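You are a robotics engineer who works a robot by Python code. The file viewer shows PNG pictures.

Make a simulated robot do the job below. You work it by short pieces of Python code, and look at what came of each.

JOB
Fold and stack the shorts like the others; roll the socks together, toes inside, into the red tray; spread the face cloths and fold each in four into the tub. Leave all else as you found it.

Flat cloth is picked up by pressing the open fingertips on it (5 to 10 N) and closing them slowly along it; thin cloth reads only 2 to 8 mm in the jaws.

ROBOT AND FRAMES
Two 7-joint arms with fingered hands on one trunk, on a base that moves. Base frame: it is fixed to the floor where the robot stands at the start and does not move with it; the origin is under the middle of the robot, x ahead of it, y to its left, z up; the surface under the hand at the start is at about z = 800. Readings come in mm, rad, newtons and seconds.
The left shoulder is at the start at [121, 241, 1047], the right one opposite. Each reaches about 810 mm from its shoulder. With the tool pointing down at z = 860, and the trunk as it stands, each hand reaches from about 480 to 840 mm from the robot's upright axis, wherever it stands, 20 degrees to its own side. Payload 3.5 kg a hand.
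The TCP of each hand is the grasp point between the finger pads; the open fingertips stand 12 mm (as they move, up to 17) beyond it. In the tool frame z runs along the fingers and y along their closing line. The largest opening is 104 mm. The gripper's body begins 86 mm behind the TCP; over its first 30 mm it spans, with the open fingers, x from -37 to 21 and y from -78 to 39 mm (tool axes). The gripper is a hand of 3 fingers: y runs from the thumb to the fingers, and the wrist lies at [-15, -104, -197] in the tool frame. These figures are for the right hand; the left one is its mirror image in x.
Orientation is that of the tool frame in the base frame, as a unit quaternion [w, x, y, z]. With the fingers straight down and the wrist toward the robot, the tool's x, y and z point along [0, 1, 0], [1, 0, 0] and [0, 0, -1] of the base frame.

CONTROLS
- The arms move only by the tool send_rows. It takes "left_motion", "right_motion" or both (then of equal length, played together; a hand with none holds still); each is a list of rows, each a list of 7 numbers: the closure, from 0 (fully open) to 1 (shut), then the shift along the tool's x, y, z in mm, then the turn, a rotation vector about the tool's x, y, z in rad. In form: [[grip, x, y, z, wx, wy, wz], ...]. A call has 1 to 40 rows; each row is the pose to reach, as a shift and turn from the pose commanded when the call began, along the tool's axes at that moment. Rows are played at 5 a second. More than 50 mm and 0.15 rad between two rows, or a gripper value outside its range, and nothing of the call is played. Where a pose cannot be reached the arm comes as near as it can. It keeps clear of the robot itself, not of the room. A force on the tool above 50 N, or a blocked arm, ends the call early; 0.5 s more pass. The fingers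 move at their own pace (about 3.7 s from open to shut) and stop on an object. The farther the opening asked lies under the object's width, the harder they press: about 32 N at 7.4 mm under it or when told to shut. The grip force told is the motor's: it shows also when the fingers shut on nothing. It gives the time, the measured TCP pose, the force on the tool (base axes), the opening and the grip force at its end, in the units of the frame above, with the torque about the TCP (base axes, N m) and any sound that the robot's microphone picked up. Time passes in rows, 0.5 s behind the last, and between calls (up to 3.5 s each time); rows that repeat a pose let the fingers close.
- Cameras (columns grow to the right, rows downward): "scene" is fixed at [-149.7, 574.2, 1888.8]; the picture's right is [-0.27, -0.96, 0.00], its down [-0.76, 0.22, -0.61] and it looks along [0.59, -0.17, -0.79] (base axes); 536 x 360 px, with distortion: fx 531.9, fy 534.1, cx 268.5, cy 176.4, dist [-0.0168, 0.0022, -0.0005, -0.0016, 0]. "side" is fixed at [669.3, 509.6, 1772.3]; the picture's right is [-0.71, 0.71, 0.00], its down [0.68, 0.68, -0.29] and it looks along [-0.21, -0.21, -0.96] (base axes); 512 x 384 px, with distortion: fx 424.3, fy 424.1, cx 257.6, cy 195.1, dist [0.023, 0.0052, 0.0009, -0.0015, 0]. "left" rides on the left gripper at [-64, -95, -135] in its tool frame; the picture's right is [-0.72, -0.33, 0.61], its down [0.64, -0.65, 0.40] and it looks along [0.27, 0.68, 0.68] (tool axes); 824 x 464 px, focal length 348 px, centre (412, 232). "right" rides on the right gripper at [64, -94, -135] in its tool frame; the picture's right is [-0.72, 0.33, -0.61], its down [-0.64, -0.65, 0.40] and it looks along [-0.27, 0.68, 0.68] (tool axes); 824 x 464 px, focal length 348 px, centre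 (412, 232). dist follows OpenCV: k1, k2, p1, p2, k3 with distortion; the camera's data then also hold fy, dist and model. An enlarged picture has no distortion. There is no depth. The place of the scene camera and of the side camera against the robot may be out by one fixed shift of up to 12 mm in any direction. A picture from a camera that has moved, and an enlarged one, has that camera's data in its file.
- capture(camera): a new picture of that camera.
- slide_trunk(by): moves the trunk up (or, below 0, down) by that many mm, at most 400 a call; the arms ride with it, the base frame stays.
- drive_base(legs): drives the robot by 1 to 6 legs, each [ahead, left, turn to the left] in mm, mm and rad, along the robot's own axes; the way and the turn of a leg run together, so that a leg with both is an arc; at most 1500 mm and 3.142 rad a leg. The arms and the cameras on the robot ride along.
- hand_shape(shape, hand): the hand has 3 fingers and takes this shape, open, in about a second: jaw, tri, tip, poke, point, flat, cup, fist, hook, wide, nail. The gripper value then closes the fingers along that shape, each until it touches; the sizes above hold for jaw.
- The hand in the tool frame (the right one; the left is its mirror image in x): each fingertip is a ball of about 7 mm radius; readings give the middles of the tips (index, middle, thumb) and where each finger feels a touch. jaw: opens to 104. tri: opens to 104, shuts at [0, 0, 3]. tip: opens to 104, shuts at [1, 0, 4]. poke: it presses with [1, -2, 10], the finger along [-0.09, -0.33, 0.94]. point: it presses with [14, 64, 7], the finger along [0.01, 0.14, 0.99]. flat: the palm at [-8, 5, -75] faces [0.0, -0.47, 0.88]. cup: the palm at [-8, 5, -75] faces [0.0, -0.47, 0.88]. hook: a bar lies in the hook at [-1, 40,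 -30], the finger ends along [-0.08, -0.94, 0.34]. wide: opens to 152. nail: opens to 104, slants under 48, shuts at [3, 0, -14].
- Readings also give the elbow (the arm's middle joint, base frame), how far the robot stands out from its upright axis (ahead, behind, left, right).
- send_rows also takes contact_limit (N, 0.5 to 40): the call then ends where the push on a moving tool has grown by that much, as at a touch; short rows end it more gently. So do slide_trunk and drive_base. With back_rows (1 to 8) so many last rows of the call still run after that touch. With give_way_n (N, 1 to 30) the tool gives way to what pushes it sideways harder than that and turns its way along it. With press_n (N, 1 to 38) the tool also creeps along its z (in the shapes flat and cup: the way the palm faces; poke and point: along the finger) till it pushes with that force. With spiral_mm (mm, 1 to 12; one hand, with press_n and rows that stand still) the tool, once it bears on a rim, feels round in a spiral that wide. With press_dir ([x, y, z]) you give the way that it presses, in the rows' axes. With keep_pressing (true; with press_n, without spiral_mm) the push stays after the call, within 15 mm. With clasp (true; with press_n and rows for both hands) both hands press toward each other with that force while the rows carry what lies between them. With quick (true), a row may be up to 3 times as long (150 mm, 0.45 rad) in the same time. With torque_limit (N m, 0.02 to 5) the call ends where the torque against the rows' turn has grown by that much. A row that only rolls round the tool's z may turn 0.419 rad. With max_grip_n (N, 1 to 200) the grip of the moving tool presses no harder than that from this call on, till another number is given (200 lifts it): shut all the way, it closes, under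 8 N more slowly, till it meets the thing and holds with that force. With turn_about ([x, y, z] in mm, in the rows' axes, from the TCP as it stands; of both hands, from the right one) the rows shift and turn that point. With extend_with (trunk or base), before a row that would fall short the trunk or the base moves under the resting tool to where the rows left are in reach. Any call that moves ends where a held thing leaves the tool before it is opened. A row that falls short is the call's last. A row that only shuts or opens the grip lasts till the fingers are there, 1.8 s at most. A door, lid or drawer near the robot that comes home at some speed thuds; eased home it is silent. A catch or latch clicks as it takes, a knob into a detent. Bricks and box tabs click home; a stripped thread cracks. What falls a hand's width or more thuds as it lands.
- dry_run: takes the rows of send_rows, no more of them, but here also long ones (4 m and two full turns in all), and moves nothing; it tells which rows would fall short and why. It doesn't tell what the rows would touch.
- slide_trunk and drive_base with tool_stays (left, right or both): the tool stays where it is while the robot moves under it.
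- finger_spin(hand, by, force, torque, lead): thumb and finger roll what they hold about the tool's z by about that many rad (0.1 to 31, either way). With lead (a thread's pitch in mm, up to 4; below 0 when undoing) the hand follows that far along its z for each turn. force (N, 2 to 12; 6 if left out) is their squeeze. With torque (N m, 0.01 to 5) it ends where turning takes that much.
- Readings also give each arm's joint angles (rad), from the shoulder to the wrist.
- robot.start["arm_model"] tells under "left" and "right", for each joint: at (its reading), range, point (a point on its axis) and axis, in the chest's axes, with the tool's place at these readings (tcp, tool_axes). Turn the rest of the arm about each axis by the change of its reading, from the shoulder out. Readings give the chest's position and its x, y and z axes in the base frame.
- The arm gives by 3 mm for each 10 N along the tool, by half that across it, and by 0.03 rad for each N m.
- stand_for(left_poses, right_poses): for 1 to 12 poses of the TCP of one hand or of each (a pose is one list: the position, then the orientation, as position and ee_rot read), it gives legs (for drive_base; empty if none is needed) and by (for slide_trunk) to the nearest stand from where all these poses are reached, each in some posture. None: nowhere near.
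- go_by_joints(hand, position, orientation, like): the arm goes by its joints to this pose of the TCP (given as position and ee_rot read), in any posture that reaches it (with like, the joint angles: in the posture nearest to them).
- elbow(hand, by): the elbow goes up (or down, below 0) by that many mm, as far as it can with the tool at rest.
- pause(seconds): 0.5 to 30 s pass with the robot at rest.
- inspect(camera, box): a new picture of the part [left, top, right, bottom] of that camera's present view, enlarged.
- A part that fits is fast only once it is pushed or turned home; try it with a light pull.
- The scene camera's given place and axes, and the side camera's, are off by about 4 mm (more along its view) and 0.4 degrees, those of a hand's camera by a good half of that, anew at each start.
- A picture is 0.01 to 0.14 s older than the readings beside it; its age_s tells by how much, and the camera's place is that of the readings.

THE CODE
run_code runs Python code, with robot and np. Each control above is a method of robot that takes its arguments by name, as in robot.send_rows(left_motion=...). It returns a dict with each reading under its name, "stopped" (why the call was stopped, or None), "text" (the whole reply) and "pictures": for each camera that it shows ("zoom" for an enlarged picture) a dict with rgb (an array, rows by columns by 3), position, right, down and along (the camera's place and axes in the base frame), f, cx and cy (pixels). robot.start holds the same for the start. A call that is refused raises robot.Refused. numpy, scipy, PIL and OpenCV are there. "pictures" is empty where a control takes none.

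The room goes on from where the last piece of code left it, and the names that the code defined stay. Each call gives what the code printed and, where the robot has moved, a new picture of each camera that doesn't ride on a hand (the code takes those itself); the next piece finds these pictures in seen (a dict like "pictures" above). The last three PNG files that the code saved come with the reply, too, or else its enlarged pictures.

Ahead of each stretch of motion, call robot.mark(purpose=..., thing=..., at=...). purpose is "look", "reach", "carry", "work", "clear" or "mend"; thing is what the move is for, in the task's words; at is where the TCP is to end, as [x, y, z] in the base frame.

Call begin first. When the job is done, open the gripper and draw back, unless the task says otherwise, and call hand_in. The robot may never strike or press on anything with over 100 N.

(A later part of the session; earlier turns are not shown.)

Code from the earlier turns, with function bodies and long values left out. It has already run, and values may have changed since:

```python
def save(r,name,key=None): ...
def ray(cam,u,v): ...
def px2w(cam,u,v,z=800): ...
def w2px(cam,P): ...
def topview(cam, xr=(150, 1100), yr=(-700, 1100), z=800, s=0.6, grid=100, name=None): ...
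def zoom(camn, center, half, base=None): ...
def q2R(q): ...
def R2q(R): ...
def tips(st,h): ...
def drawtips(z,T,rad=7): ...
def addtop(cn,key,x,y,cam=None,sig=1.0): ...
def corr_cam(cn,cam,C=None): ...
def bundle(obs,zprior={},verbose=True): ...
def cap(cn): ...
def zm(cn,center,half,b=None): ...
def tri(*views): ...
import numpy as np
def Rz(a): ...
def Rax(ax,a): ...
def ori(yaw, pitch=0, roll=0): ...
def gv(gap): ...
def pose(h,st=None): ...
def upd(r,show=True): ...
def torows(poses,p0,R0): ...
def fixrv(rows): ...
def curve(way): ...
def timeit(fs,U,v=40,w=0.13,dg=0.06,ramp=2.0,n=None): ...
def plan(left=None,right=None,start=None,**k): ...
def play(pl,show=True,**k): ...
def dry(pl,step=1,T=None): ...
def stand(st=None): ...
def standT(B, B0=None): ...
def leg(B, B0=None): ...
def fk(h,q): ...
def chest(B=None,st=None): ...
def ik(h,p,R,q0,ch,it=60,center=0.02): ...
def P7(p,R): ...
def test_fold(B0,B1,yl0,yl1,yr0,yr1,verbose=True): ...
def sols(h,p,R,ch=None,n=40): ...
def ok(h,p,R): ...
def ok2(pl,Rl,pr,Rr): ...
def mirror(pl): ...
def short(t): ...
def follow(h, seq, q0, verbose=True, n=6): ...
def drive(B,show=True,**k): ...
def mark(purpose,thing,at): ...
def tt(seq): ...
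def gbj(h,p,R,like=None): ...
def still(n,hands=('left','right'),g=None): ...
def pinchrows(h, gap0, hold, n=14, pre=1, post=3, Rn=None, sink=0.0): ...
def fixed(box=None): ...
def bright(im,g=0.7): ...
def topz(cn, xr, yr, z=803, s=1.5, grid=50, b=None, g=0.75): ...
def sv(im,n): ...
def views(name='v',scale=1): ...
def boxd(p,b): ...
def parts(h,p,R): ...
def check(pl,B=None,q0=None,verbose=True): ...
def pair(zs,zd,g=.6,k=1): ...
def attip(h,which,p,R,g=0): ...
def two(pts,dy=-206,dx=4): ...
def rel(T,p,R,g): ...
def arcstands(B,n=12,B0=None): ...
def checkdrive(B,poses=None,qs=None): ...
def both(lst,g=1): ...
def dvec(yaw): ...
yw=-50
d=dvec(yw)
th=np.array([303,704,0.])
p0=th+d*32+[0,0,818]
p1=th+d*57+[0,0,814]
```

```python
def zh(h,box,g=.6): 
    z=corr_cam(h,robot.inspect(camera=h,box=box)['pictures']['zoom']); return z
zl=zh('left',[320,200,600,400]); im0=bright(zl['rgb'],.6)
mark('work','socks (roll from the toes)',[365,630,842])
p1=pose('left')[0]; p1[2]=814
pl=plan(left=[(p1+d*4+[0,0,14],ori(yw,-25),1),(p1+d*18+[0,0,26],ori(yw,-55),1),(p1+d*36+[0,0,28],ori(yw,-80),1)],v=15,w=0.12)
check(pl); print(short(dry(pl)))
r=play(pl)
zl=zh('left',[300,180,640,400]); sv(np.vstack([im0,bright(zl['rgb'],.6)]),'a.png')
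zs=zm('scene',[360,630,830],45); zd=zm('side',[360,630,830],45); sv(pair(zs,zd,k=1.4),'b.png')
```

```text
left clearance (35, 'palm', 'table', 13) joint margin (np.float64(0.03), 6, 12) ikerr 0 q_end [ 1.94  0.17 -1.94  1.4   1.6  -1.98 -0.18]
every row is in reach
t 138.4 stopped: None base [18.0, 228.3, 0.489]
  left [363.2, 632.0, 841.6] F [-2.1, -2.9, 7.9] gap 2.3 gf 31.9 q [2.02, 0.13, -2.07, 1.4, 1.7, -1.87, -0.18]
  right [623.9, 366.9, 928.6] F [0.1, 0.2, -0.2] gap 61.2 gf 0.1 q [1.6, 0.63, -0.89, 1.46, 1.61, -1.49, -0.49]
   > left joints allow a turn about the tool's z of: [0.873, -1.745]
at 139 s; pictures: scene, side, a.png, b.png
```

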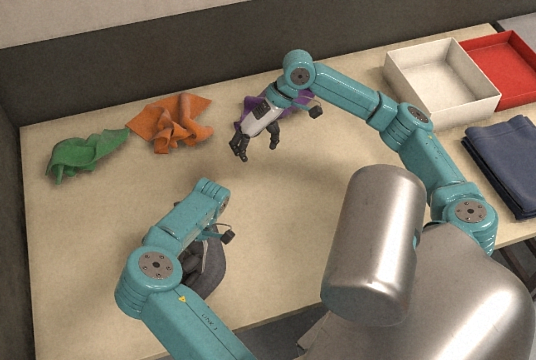

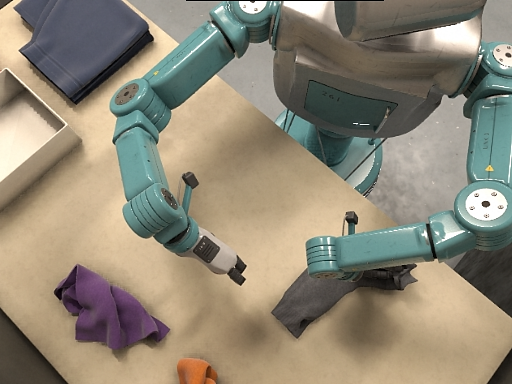

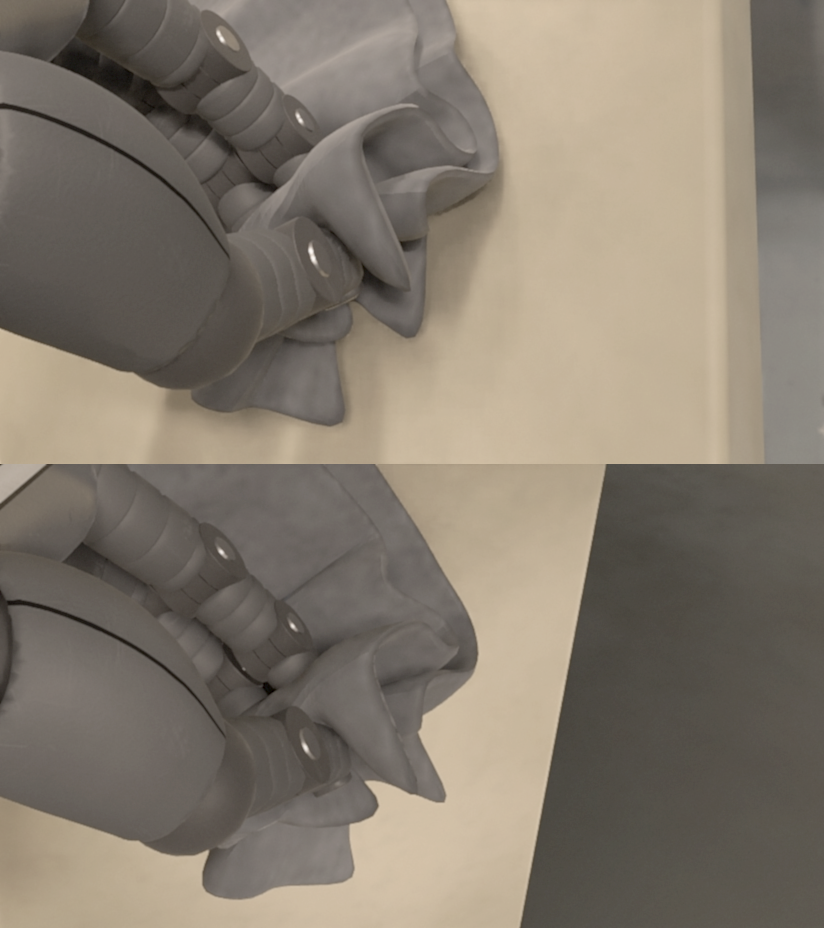

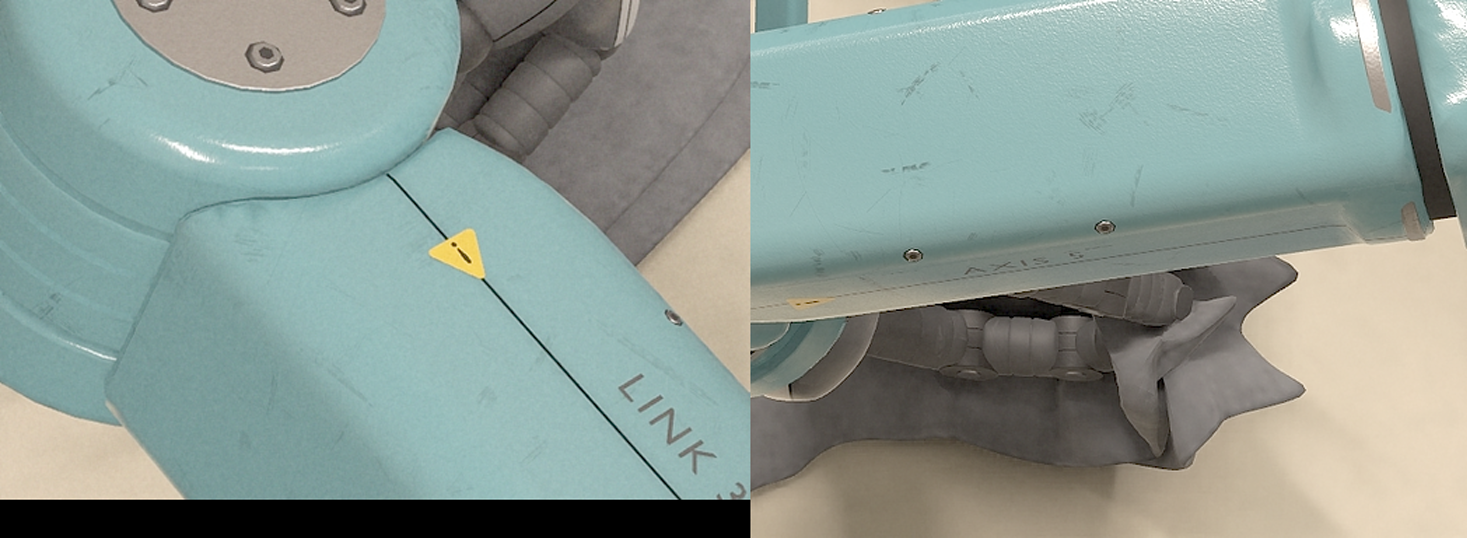

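```python
p,R=pose('left'); yv=R[:,1]
pl=plan(left=[(p-yv*20+[0,0,4],R,gv(40)),(p-yv*22+d*32+[0,0,12],ori(yw,-72),gv(55)),(p+d*12+[0,0,58],ori(yw,-25),gv(70)),(p-d*32+[0,0,45],ori(yw,10),gv(80))],v=22,w=0.14)
check(pl); print(len(pl['left']),short(dry(pl)))
r=play(pl)
def socklook(c,half=40):
    L=cap('left'); uv=w2px(L,c)[0]; l=int(np.clip(uv[0]-170,0,824-340)); t=int(np.clip(uv[1]-96,0,464-192))
    zl=zh('left',[l,t,l+340,t+192]); 
    R=cap('right'); uv=w2px(R,c)[0]; l=int(np.clip(uv[0]-100,0,824-200)); t=int(np.clip(uv[1]-56,0,464-112))
    zr=zh('right',[l,t,l+200,t+112])
    sv(np.vstack([bright(zl['rgb'],.6),bright(zr['rgb'],.6)]),'a.png')
    zs=zm('scene',c,half); zd=zm('side',c,half); sv(pair(zs,zd,k=1.4),'b.png')
    sv(np.hstack([topz('side',(260,660),(470,760),z=810,s=2,grid=50),topz('scene',(260,660),(470,760),z=810,s=2,grid=50)]),'c.png')
    return zl,zr,zs,zd
zl,zr,zs,zd=socklook([350,650,815])
```

```text
left clearance (36, 'palm', 'table', 0) joint margin (np.float64(0.1), 6, 6) ikerr 0 q_end [ 1.85  1.26 -1.53  1.94  2.16 -1.   -0.85]
22 every row is in reach
t 143.7 stopped: None base [18.0, 228.3, 0.489]
  left [342.2, 657.1, 884.4] F [0.6, 0.4, -0.5] gap 80.0 gf 0.1 q [1.84, 1.26, -1.52, 1.94, 2.15, -1.0, -0.84]
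  right [624.3, 367.2, 928.4] F [0.4, 0.5, -0.3] gap 61.2 gf 0.1 q [1.6, 0.63, -0.89, 1.47, 1.61, -1.5, -0.48]
   > left joints allow a turn about the tool's z of: [2.618, -3.142]
at 144 s; pictures: scene, side, a.png, b.png, c.png
```

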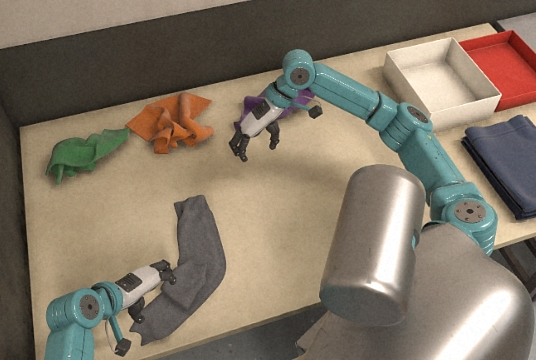

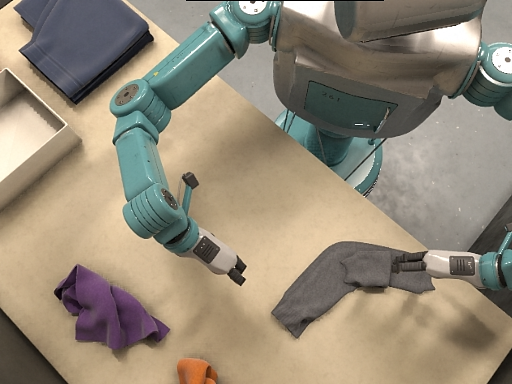

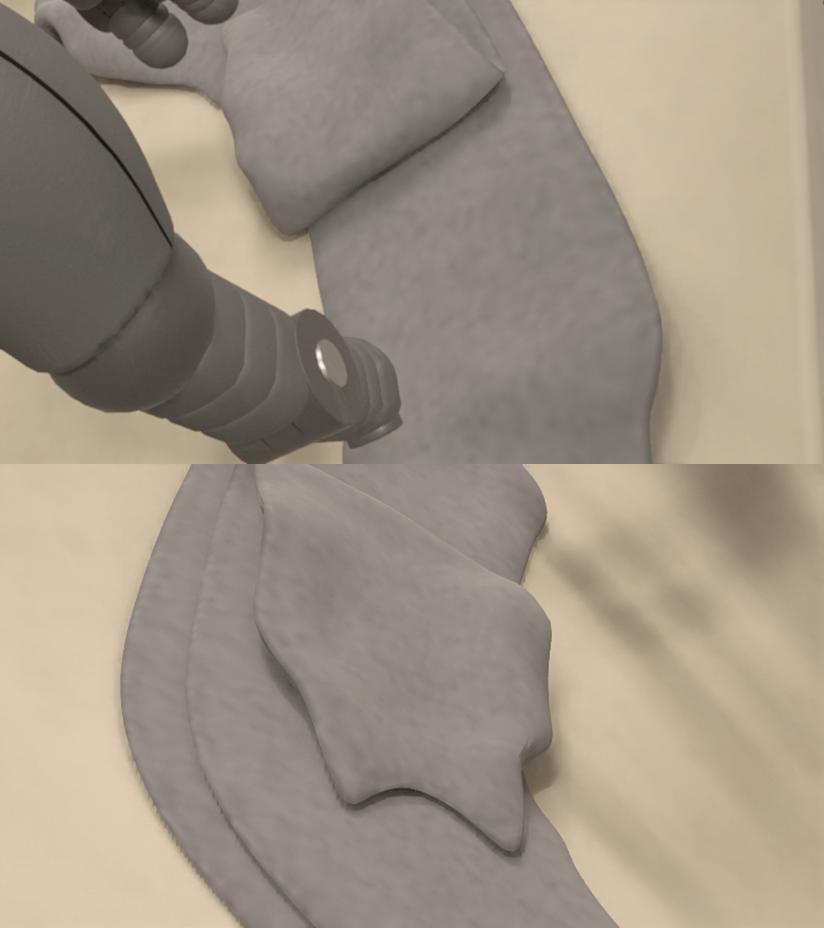

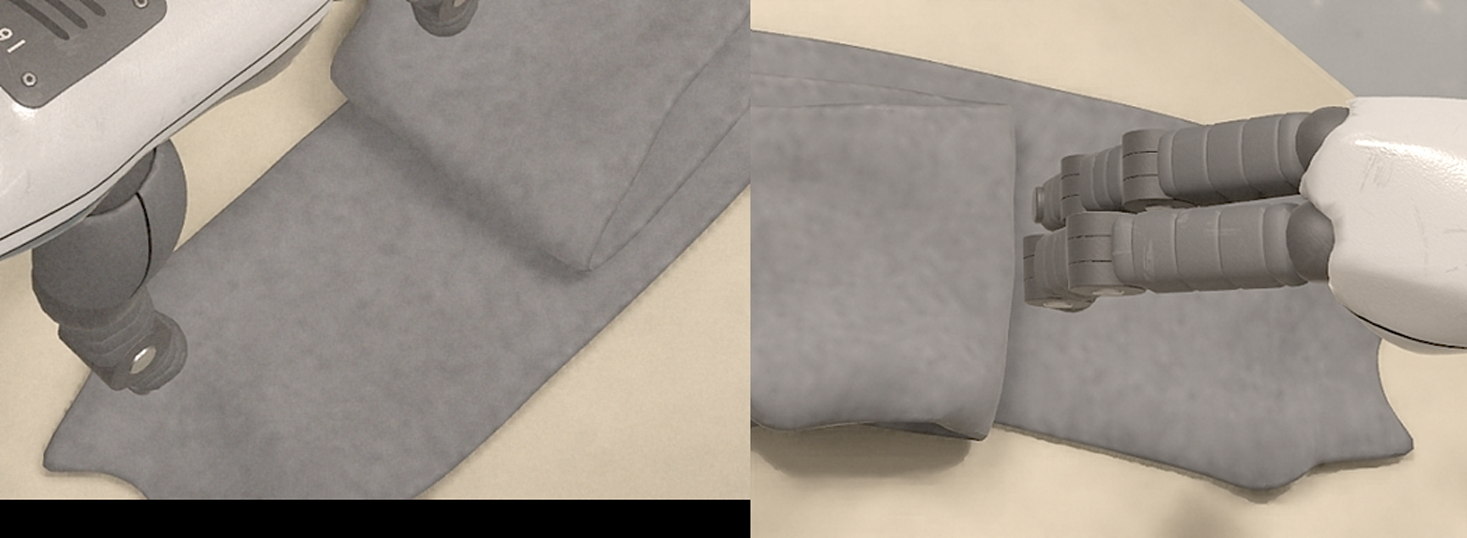

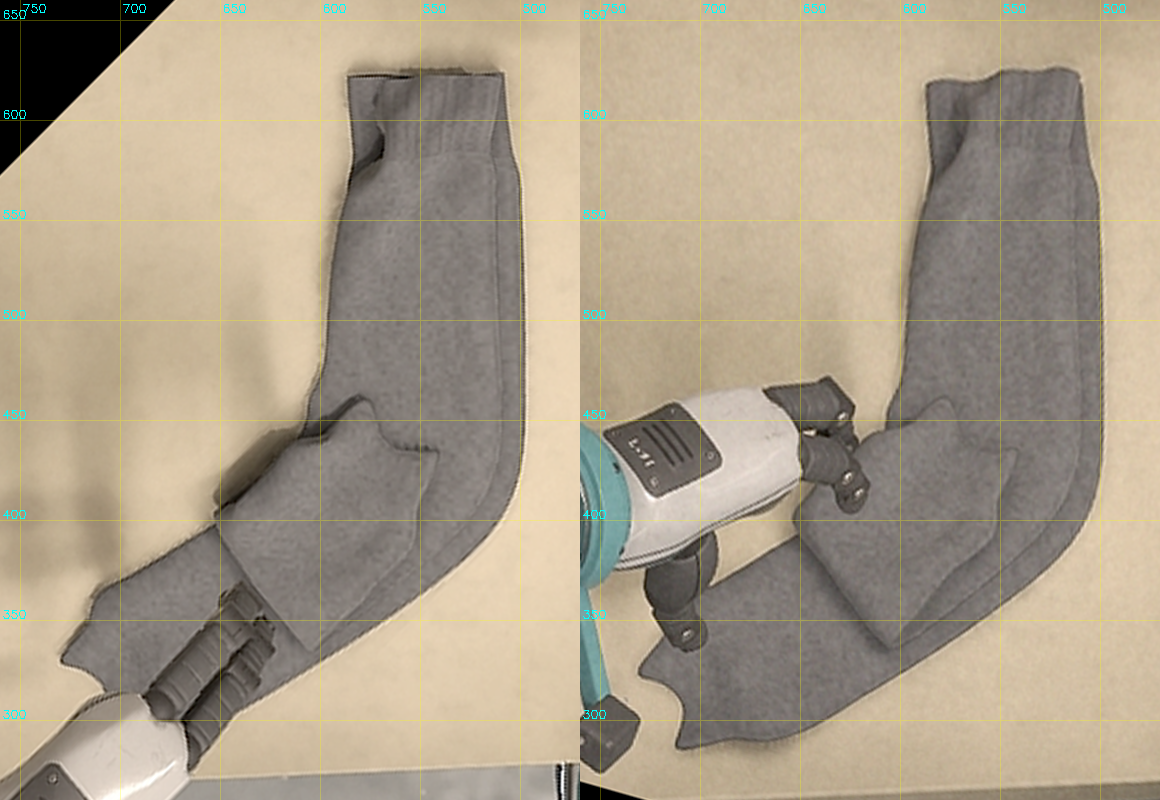

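```python
yw=-55; d=dvec(yw); N0=np.array([310,712,0.])
mark('mend','socks (lower toe slipped: fold it over too)',N0+d*105+[0,0,850])
r=play(plan(left=[(N0+d*36+[0,0,845],ori(yw,3),gv(58)),(N0+d*35+[0,0,818],ori(yw,0),gv(50))],v=22),show=False)
r=play({'left':pinchrows('left',50,1,n=11,pre=3,post=3)},press_n=6)
p1=pose('left')[0]; p1[2]=813
pl=plan(left=[(p1+d*6+[0,0,18],ori(yw,-22),1),(p1+d*24+[0,0,34],ori(yw,-50),1),(p1+d*46+[0,0,38],ori(yw,-74),1)],v=15,w=0.12)
check(pl); print(short(dry(pl)))
r=play(pl)
L1,R1=views('a')
zs=zm('scene',[370,630,830],45); zd=zm('side',[370,630,830],45); sv(pair(zs,zd,k=1.4),'b.png')
```

```text
t 149.5 stopped: None base [18.0, 228.3, 0.489]
  left [345.1, 662.6, 812.7] F [0.4, 2.3, 7.3] gap 4.1 gf 31.3 q [1.77, 1.14, -1.61, 1.87, 2.0, -1.02, -0.88]
  right [624.1, 367.1, 928.6] F [0.5, 0.1, -0.2] gap 61.2 gf 0.0 q [1.6, 0.63, -0.89, 1.46, 1.61, -1.49, -0.49]
   > left joints allow a turn about the tool's z of: [2.618, -3.142]
left clearance (54, 'palm', 'table', 12) joint margin (np.float64(0.14), 6, 12) ikerr 0 q_end [ 2.03  0.18 -1.97  1.48  1.65 -1.86 -0.22]
every row is in reach
t 152.6 stopped: None base [18.0, 228.3, 0.489]
  left [370.8, 625.1, 847.3] F [-1.3, -1.7, 0.4] gap 0.2 gf 32.2 q [2.06, 0.17, -2.03, 1.48, 1.7, -1.82, -0.22]
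  right [624.3, 367.4, 928.6] F [0.3, -0.2, 0.0] gap 61.2 gf 0.1 q [1.6, 0.63, -0.89, 1.47, 1.61, -1.5, -0.48]
   > left joints allow a turn about the tool's z of: [0.873, -1.92]
at 153 s; pictures: scene, side, a.png, b.png
```

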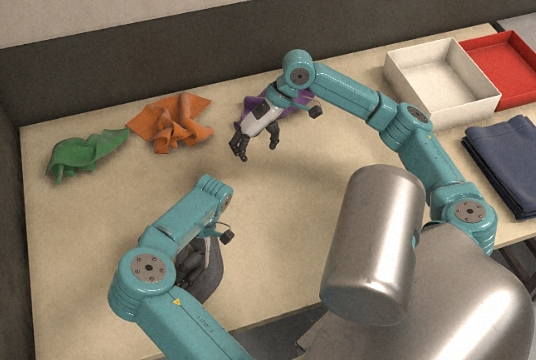

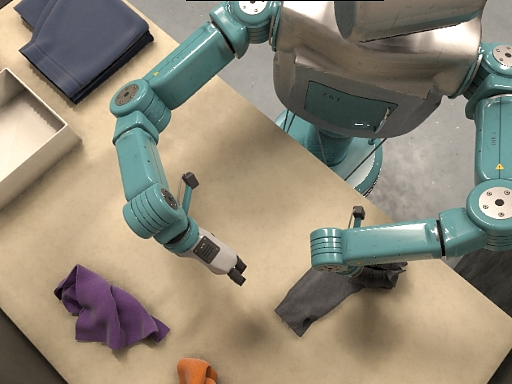

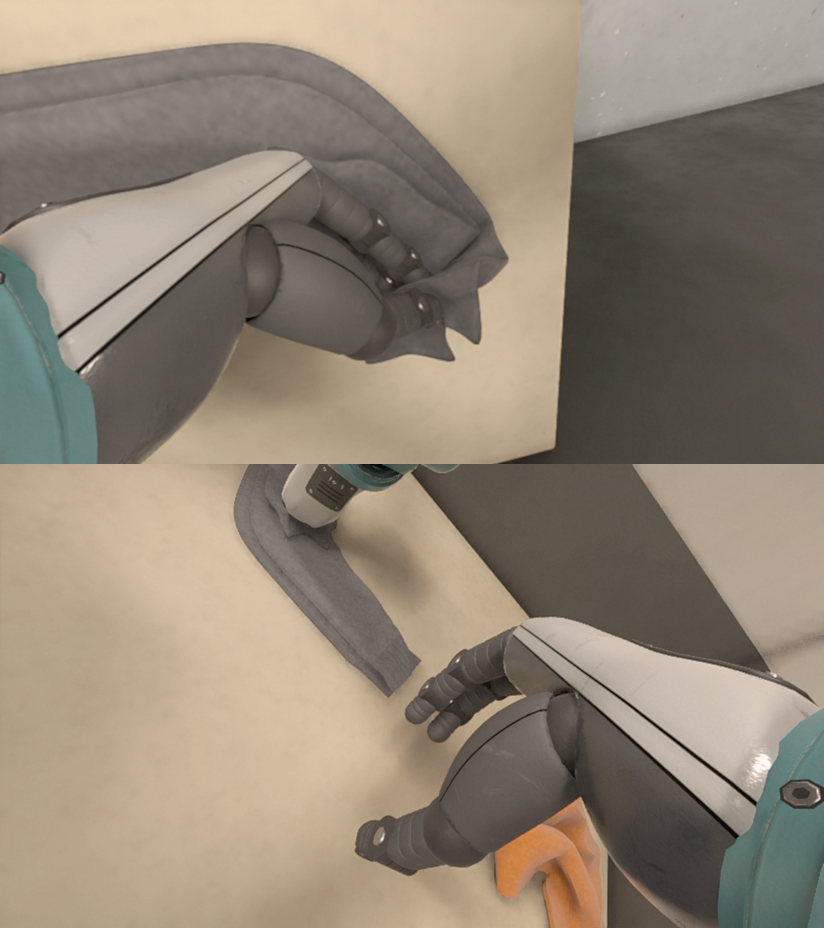

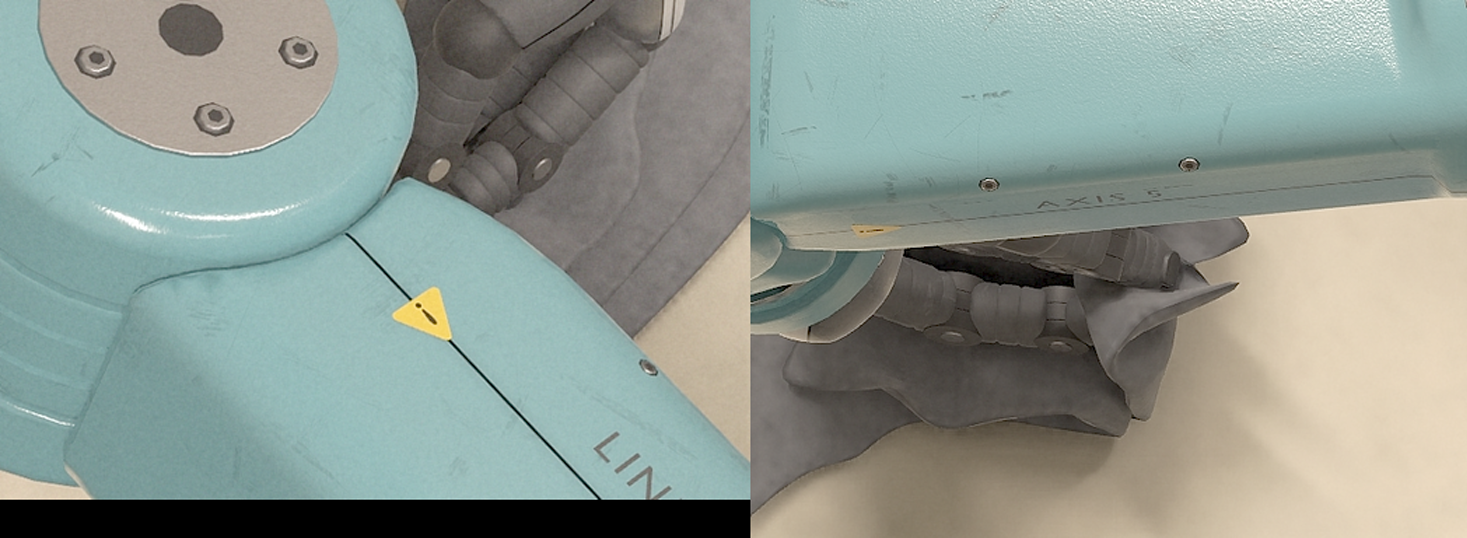

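```python
p,R=pose('left'); yv=R[:,1]
pl=plan(left=[(p-yv*20+[0,0,2],R,gv(40)),(p-yv*22+d*32+[0,0,8],ori(yw,-68),gv(55)),(p+d*25+[0,0,52],ori(yw,-25),gv(75)),(p+d*20+[0,0,40],ori(yw,5),gv(95))],v=22,w=0.14)
check(pl); print(len(pl['left']),short(dry(pl)))
mark('work','socks (roll from the toes)',p+d*20+[0,0,-25])
r=play(pl)
zl,zr,zs,zd=socklook([385,610,815])
```

```text
left clearance (51, 'palm', 'table', 0) joint margin (np.float64(0.16), 6, 6) ikerr 0 q_end [ 1.87  1.03 -1.51  1.9   2.04 -1.04 -0.68]
20 every row is in reach
t 157.1 stopped: None base [18.0, 228.3, 0.489]
  left [382.7, 608.3, 888.0] F [0.5, 0.3, 0.1] gap 96.1 gf 0.0 q [1.86, 1.03, -1.5, 1.9, 2.04, -1.04, -0.68]
  right [624.3, 367.2, 928.4] F [0.3, -0.1, -0.1] gap 61.2 gf 0.0 q [1.6, 0.63, -0.89, 1.46, 1.61, -1.49, -0.49]
   > left joints allow a turn about the tool's z of: [2.618, -3.142]
at 157 s; pictures: scene, side, a.png, b.png, c.png
```

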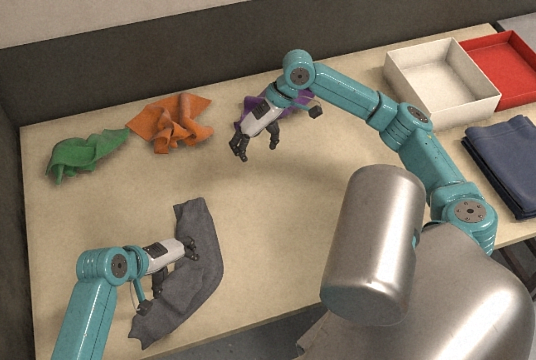

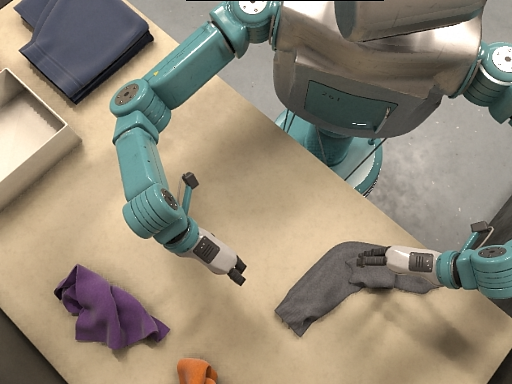

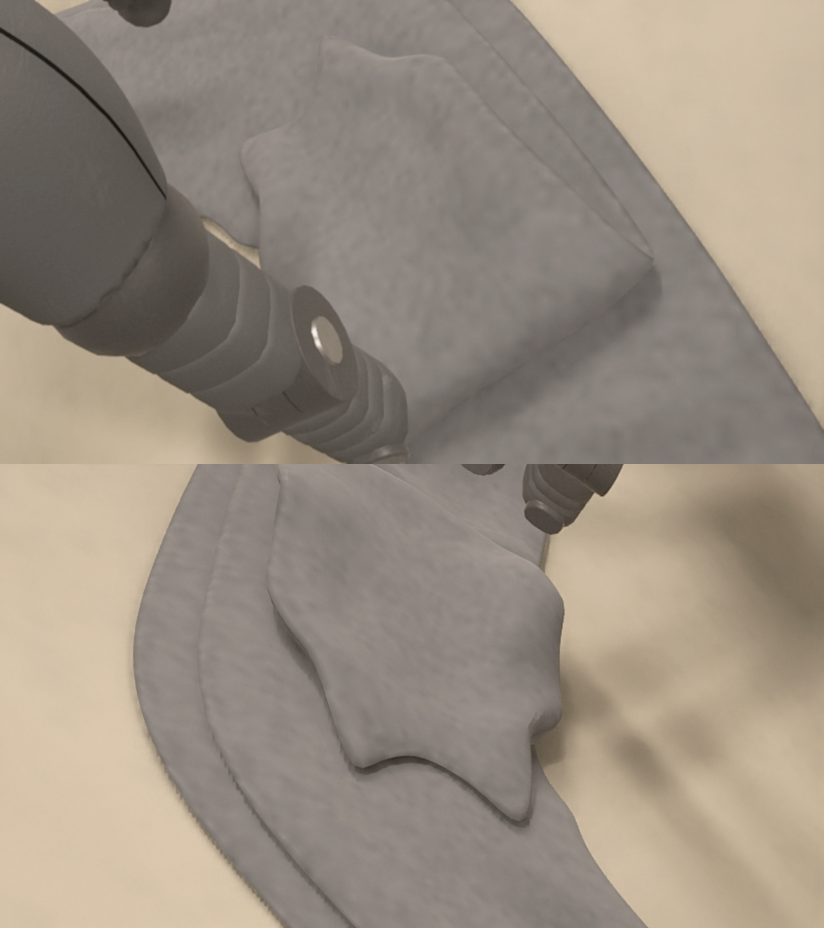

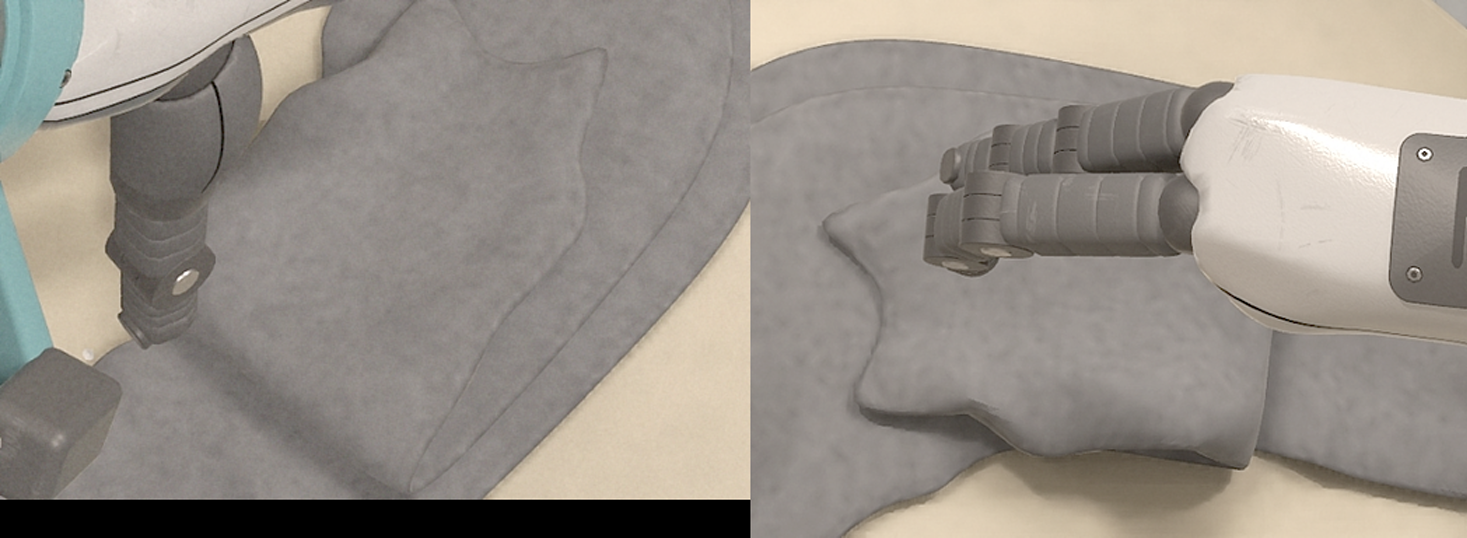

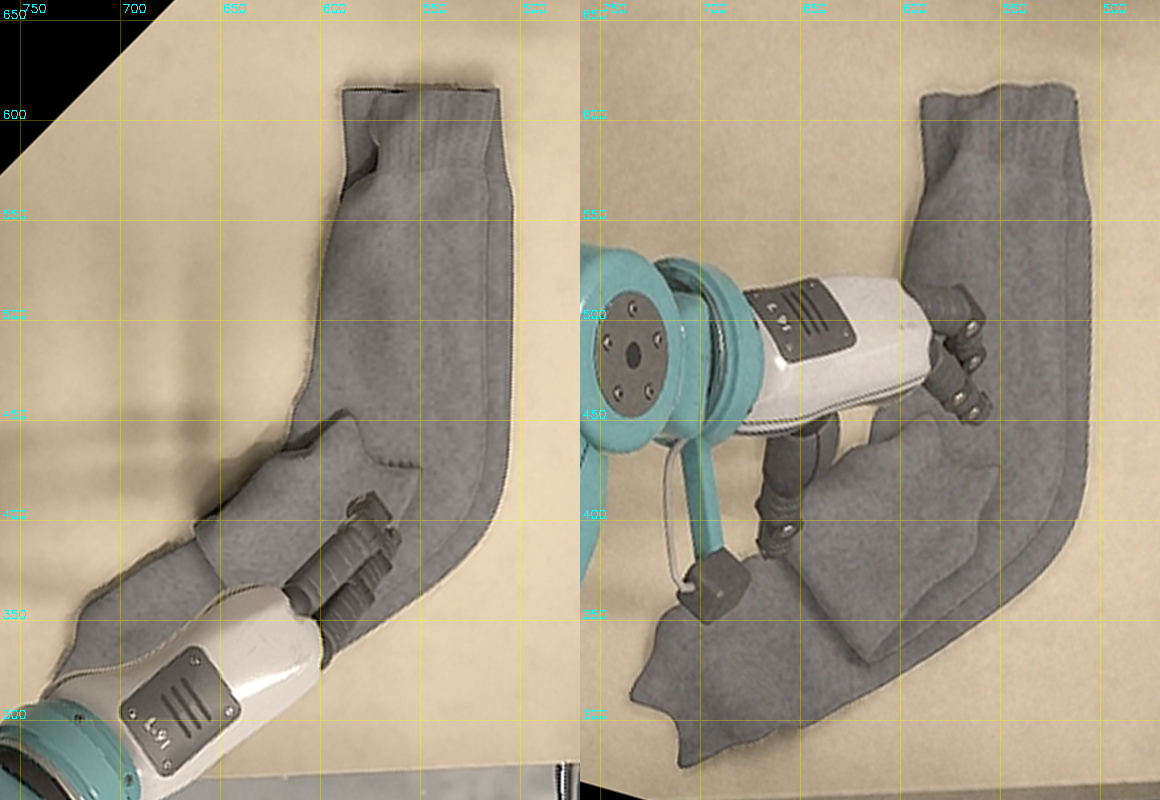

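```python
yw=-55; d=dvec(yw); N0=np.array([302,720,0.])
mark('mend','socks (lower toe fell back: fold it over again)',N0+d*145+[0,0,834])
r=play(plan(left=[(N0+d*45+[0,0,862],ori(yw,3),gv(62)),(N0+d*31+[0,0,838],ori(yw,1),gv(46)),(N0+d*30+[0,0,817],ori(yw,0),gv(42))],v=22,dg=0.055),show=False)
r=play({'left':pinchrows('left',42,1,n=9,pre=3,post=3)},press_n=6)
p1=pose('left')[0]; p1[2]=813; print((p1-N0)@d)
pl=plan(left=[(p1+d*10+[0,0,22],ori(yw,-12),1),(p1+d*52+[0,0,40],ori(yw,-30),1),(p1+d*96+[0,0,24],ori(yw,-42),1)],v=16,w=0.12)
check(pl); print(short(dry(pl)))
r=play(pl)
zl,zr,zs,zd=socklook([385,610,815])
```

```text
t 163.5 stopped: None base [18.0, 228.3, 0.489]
  left [331.7, 678.4, 812.7] F [0.3, 1.3, 6.4] gap 6.0 gf 32.0 q [1.7, 1.2, -1.53, 1.86, 2.0, -1.05, -0.93]
  right [624.1, 367.0, 928.6] F [0.3, 0.3, 0.2] gap 61.2 gf 0.1 q [1.59, 0.63, -0.89, 1.46, 1.61, -1.49, -0.49]
   > left joints allow a turn about the tool's z of: [2.618, -3.142]
51.11194520204814
left clearance (68, 'elbow', 'leftwall', 0) joint margin (np.float64(0.46), 6, 8) ikerr 0 q_end [ 1.97  0.48 -1.72  1.71  1.64 -1.55 -0.23]
every row is in reach
t 165.9 stopped: None base [18.0, 228.3, 0.489]
  left [385.4, 599.5, 833.8] F [-0.7, -0.6, 0.6] gap 1.2 gf 31.9 q [1.96, 0.48, -1.72, 1.71, 1.63, -1.56, -0.22]
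  right [624.2, 367.4, 928.5] F [0.3, 0.1, 0.1] gap 61.2 gf 0.1 q [1.6, 0.63, -0.89, 1.46, 1.61, -1.49, -0.48]
   > left joints allow a turn about the tool's z of: [1.571, -2.967]
at 166 s; pictures: scene, side, a.png, b.png, c.png
```

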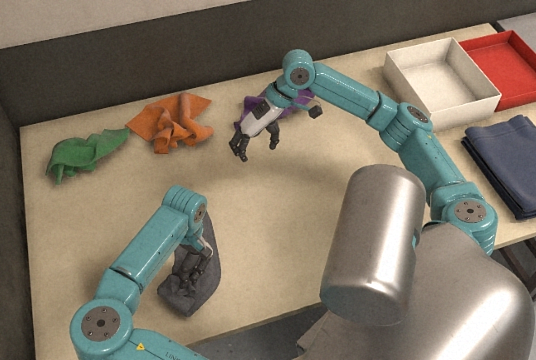

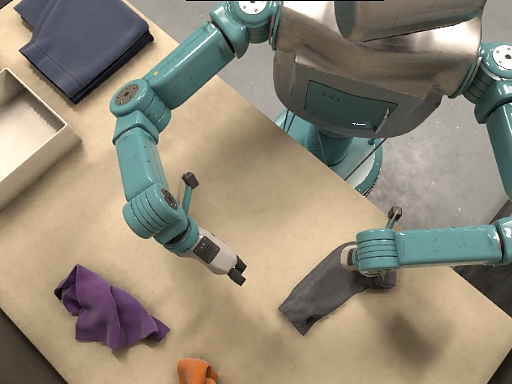

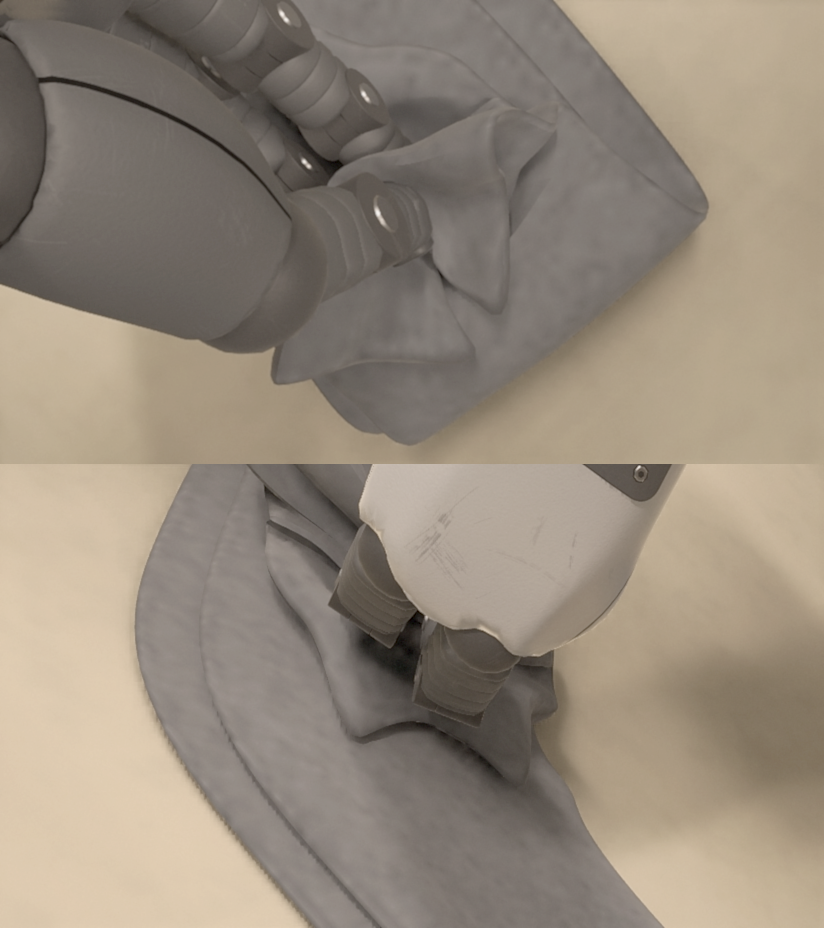

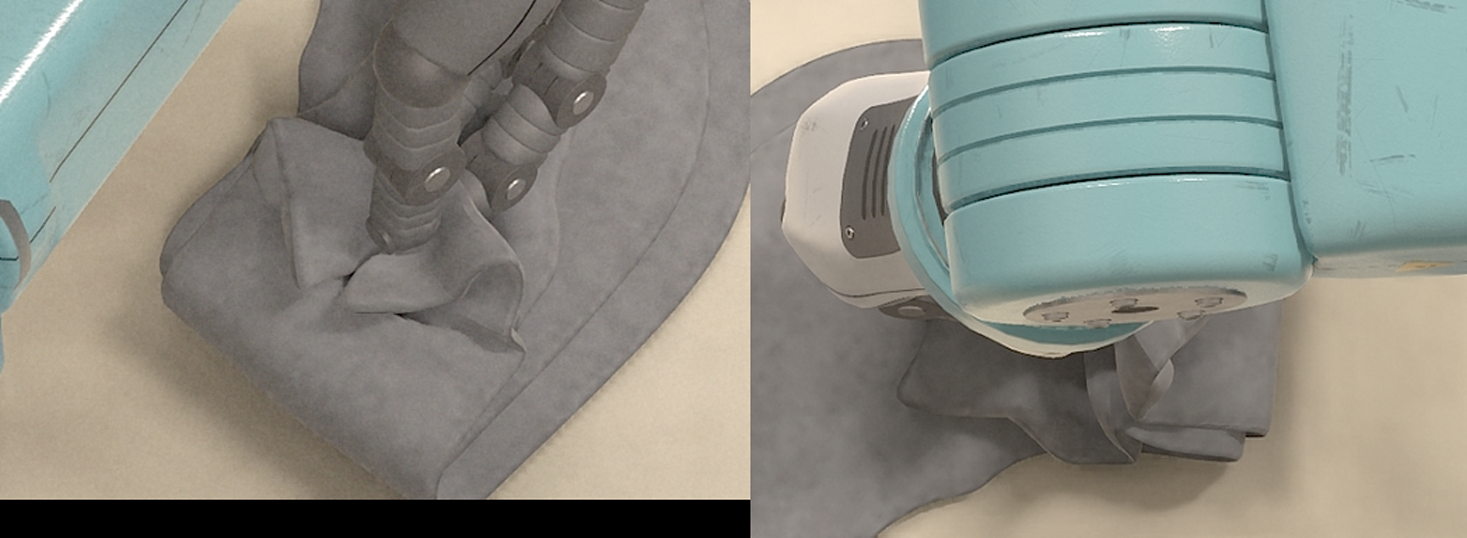

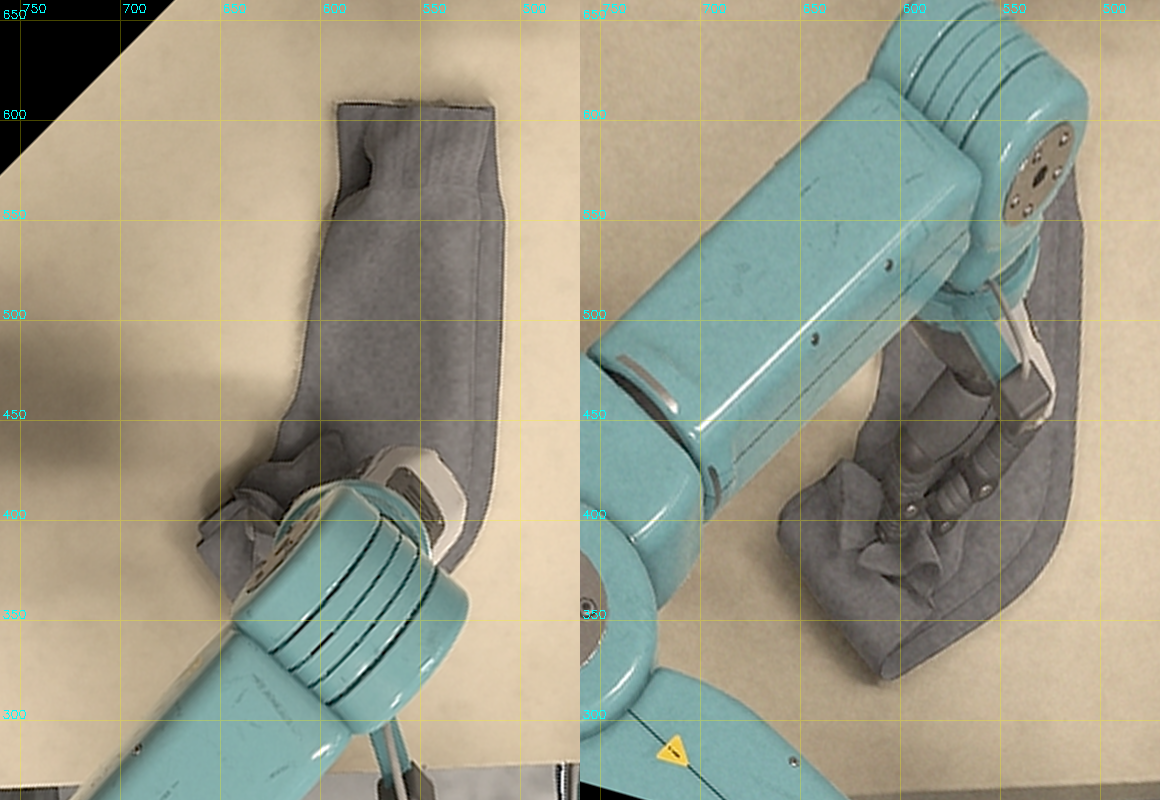

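```python
p,R=pose('left'); yv=R[:,1]
pl=plan(left=[(p-yv*18+d*8+[0,0,1],R,gv(36)),(p-yv*26+d*42+[0,0,6],ori(yw,-32),gv(60)),(p+d*22+[0,0,40],ori(yw,-10),gv(85)),(p+d*2+[0,0,38],ori(yw,2),0)],v=22,w=0.14)
check(pl); print(len(pl['left']),short(dry(pl)))
mark('work','socks (roll from the toes)',p+[0,0,-15])
r=play(pl)
zl,zr,zs,zd=socklook([385,610,815])
```

```text
left clearance (73, 'elbow', 'leftwall', 18) joint margin (np.float64(0.43), 6, 4) ikerr 0 q_end [ 1.76  0.97 -1.4   1.91  1.91 -1.09 -0.59]
19 every row is in reach
t 170.2 stopped: None base [18.0, 228.3, 0.489]
  left [387.2, 597.9, 872.2] F [0.0, 0.6, -0.1] gap 96.4 gf 0.0 q [1.74, 0.98, -1.38, 1.91, 1.9, -1.09, -0.59]
  right [624.3, 367.2, 928.3] F [0.1, 0.1, 0.0] gap 61.2 gf 0.0 q [1.6, 0.63, -0.89, 1.46, 1.61, -1.49, -0.48]
   > left joints allow a turn about the tool's z of: [2.618, -3.142]
at 174 s; pictures: scene, side, a.png, b.png, c.png
```

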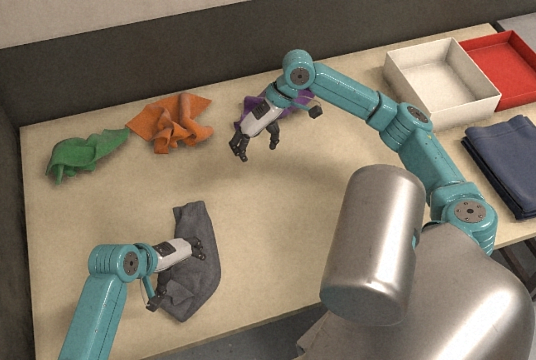

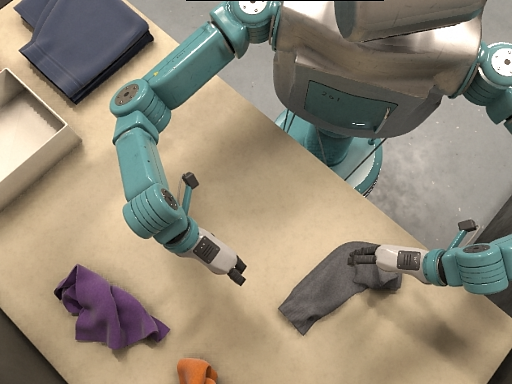

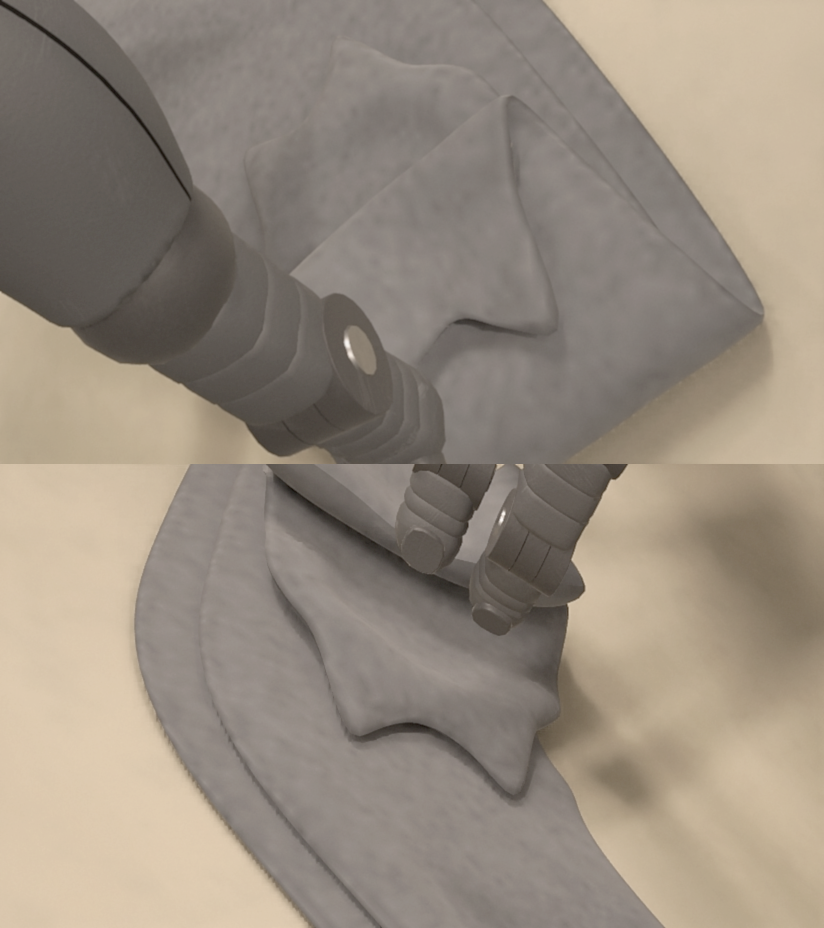

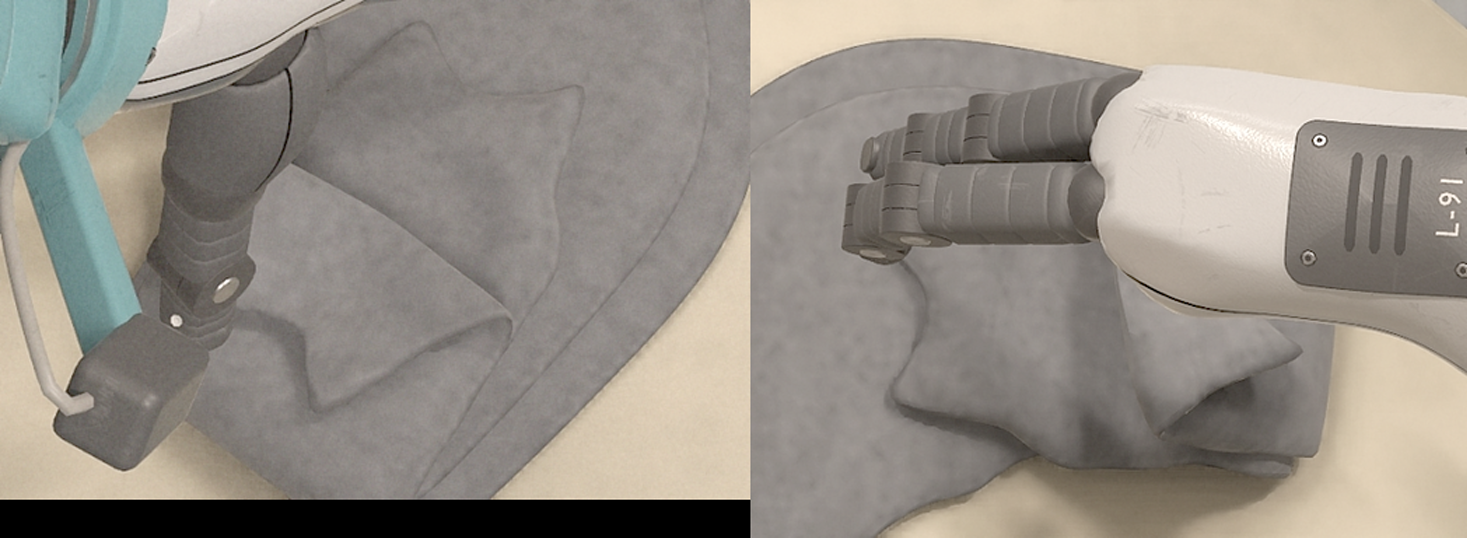

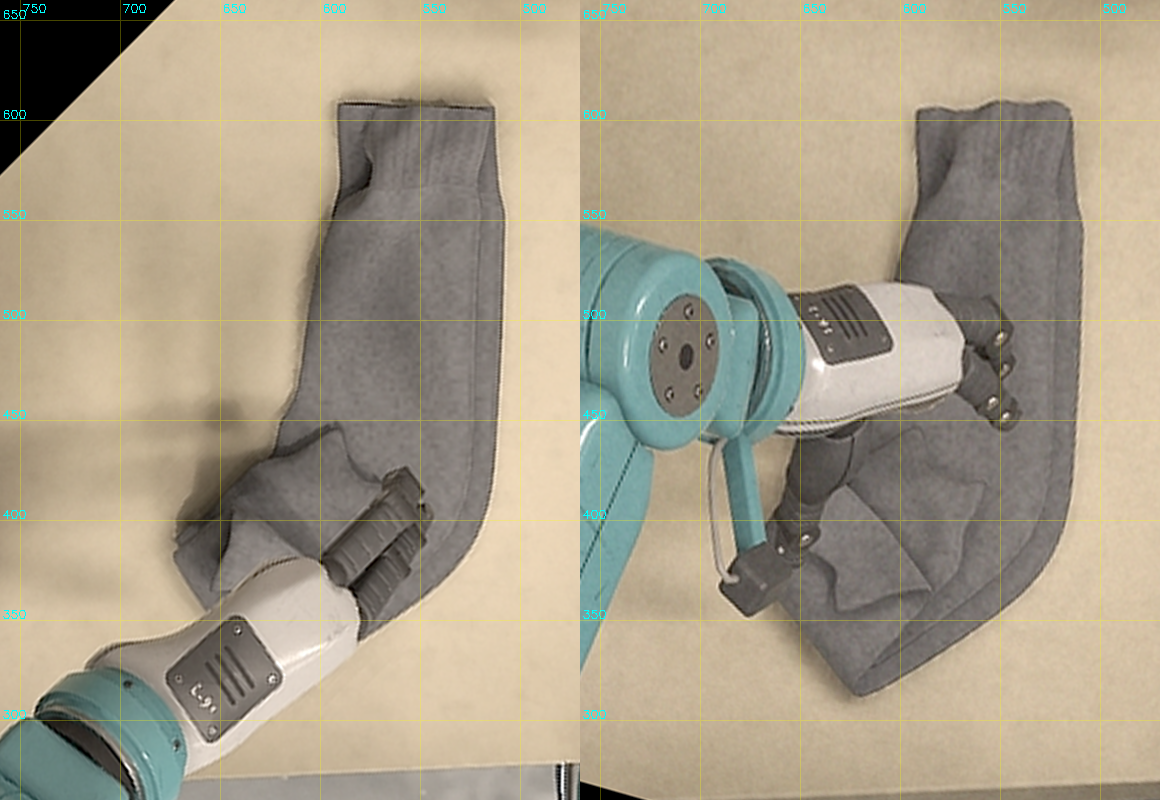

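```python
k=1.4;o=750.4
def sd(p): p=np.array(p); return 's=%.0f lat=%.0f z=%.0f'%((p-N0)@d,(p-N0)@np.array([-d[1],d[0],0]),p[2])
for n,a,b in[('A spike',(555,331),(318,412)),('A notch',(462,321),(298,322)),('Z front outer',(510,97),(511,321)),('B spike outer',(338,38),(583,89)),('B spike inner',(248,150),(415,22))]:
    p_,e=tri((zl,*a),(zs,b[0]/k,b[1]/k)); print(n,p_,e,sd(p_))
p_,e=tri((zd,(1300-o)/k,350/k),(zl,400,400)); 
print('back fold outer',sd(px2w(zl,762,312,810)),'back fold mid',sd(px2w(zl,600,440,812)),'inner',sd(px2w(zd,(1322-o)/k,452/k,812)))
print('A spike inner',sd(px2w(zd,(1300-o)/k,350/k,830)))
```

```text
A spike [343.2 629.8 831.4] [0.5, 0.5] s=98 lat=-18 z=831
A notch [361.  630.3 837.8] [1.2, 1.2] s=107 lat=-3 z=838
Z front outer [352.1 583.9 833.9] [0.7, 0.7] s=140 lat=-37 z=834
B spike outer [414.8 556.2 814.4] [0.1, 0.1] s=199 lat=-2 z=814
B spike inner [440.3 590.7 818. ] [1.1, 1.1] s=185 lat=39 z=818
back fold outer s=88 lat=-49 z=810 back fold mid s=83 lat=-9 z=812 inner s=82 lat=38 z=812
A spike inner s=95 lat=17 z=830
at 174 s; pictures: none, as the robot has not moved
```

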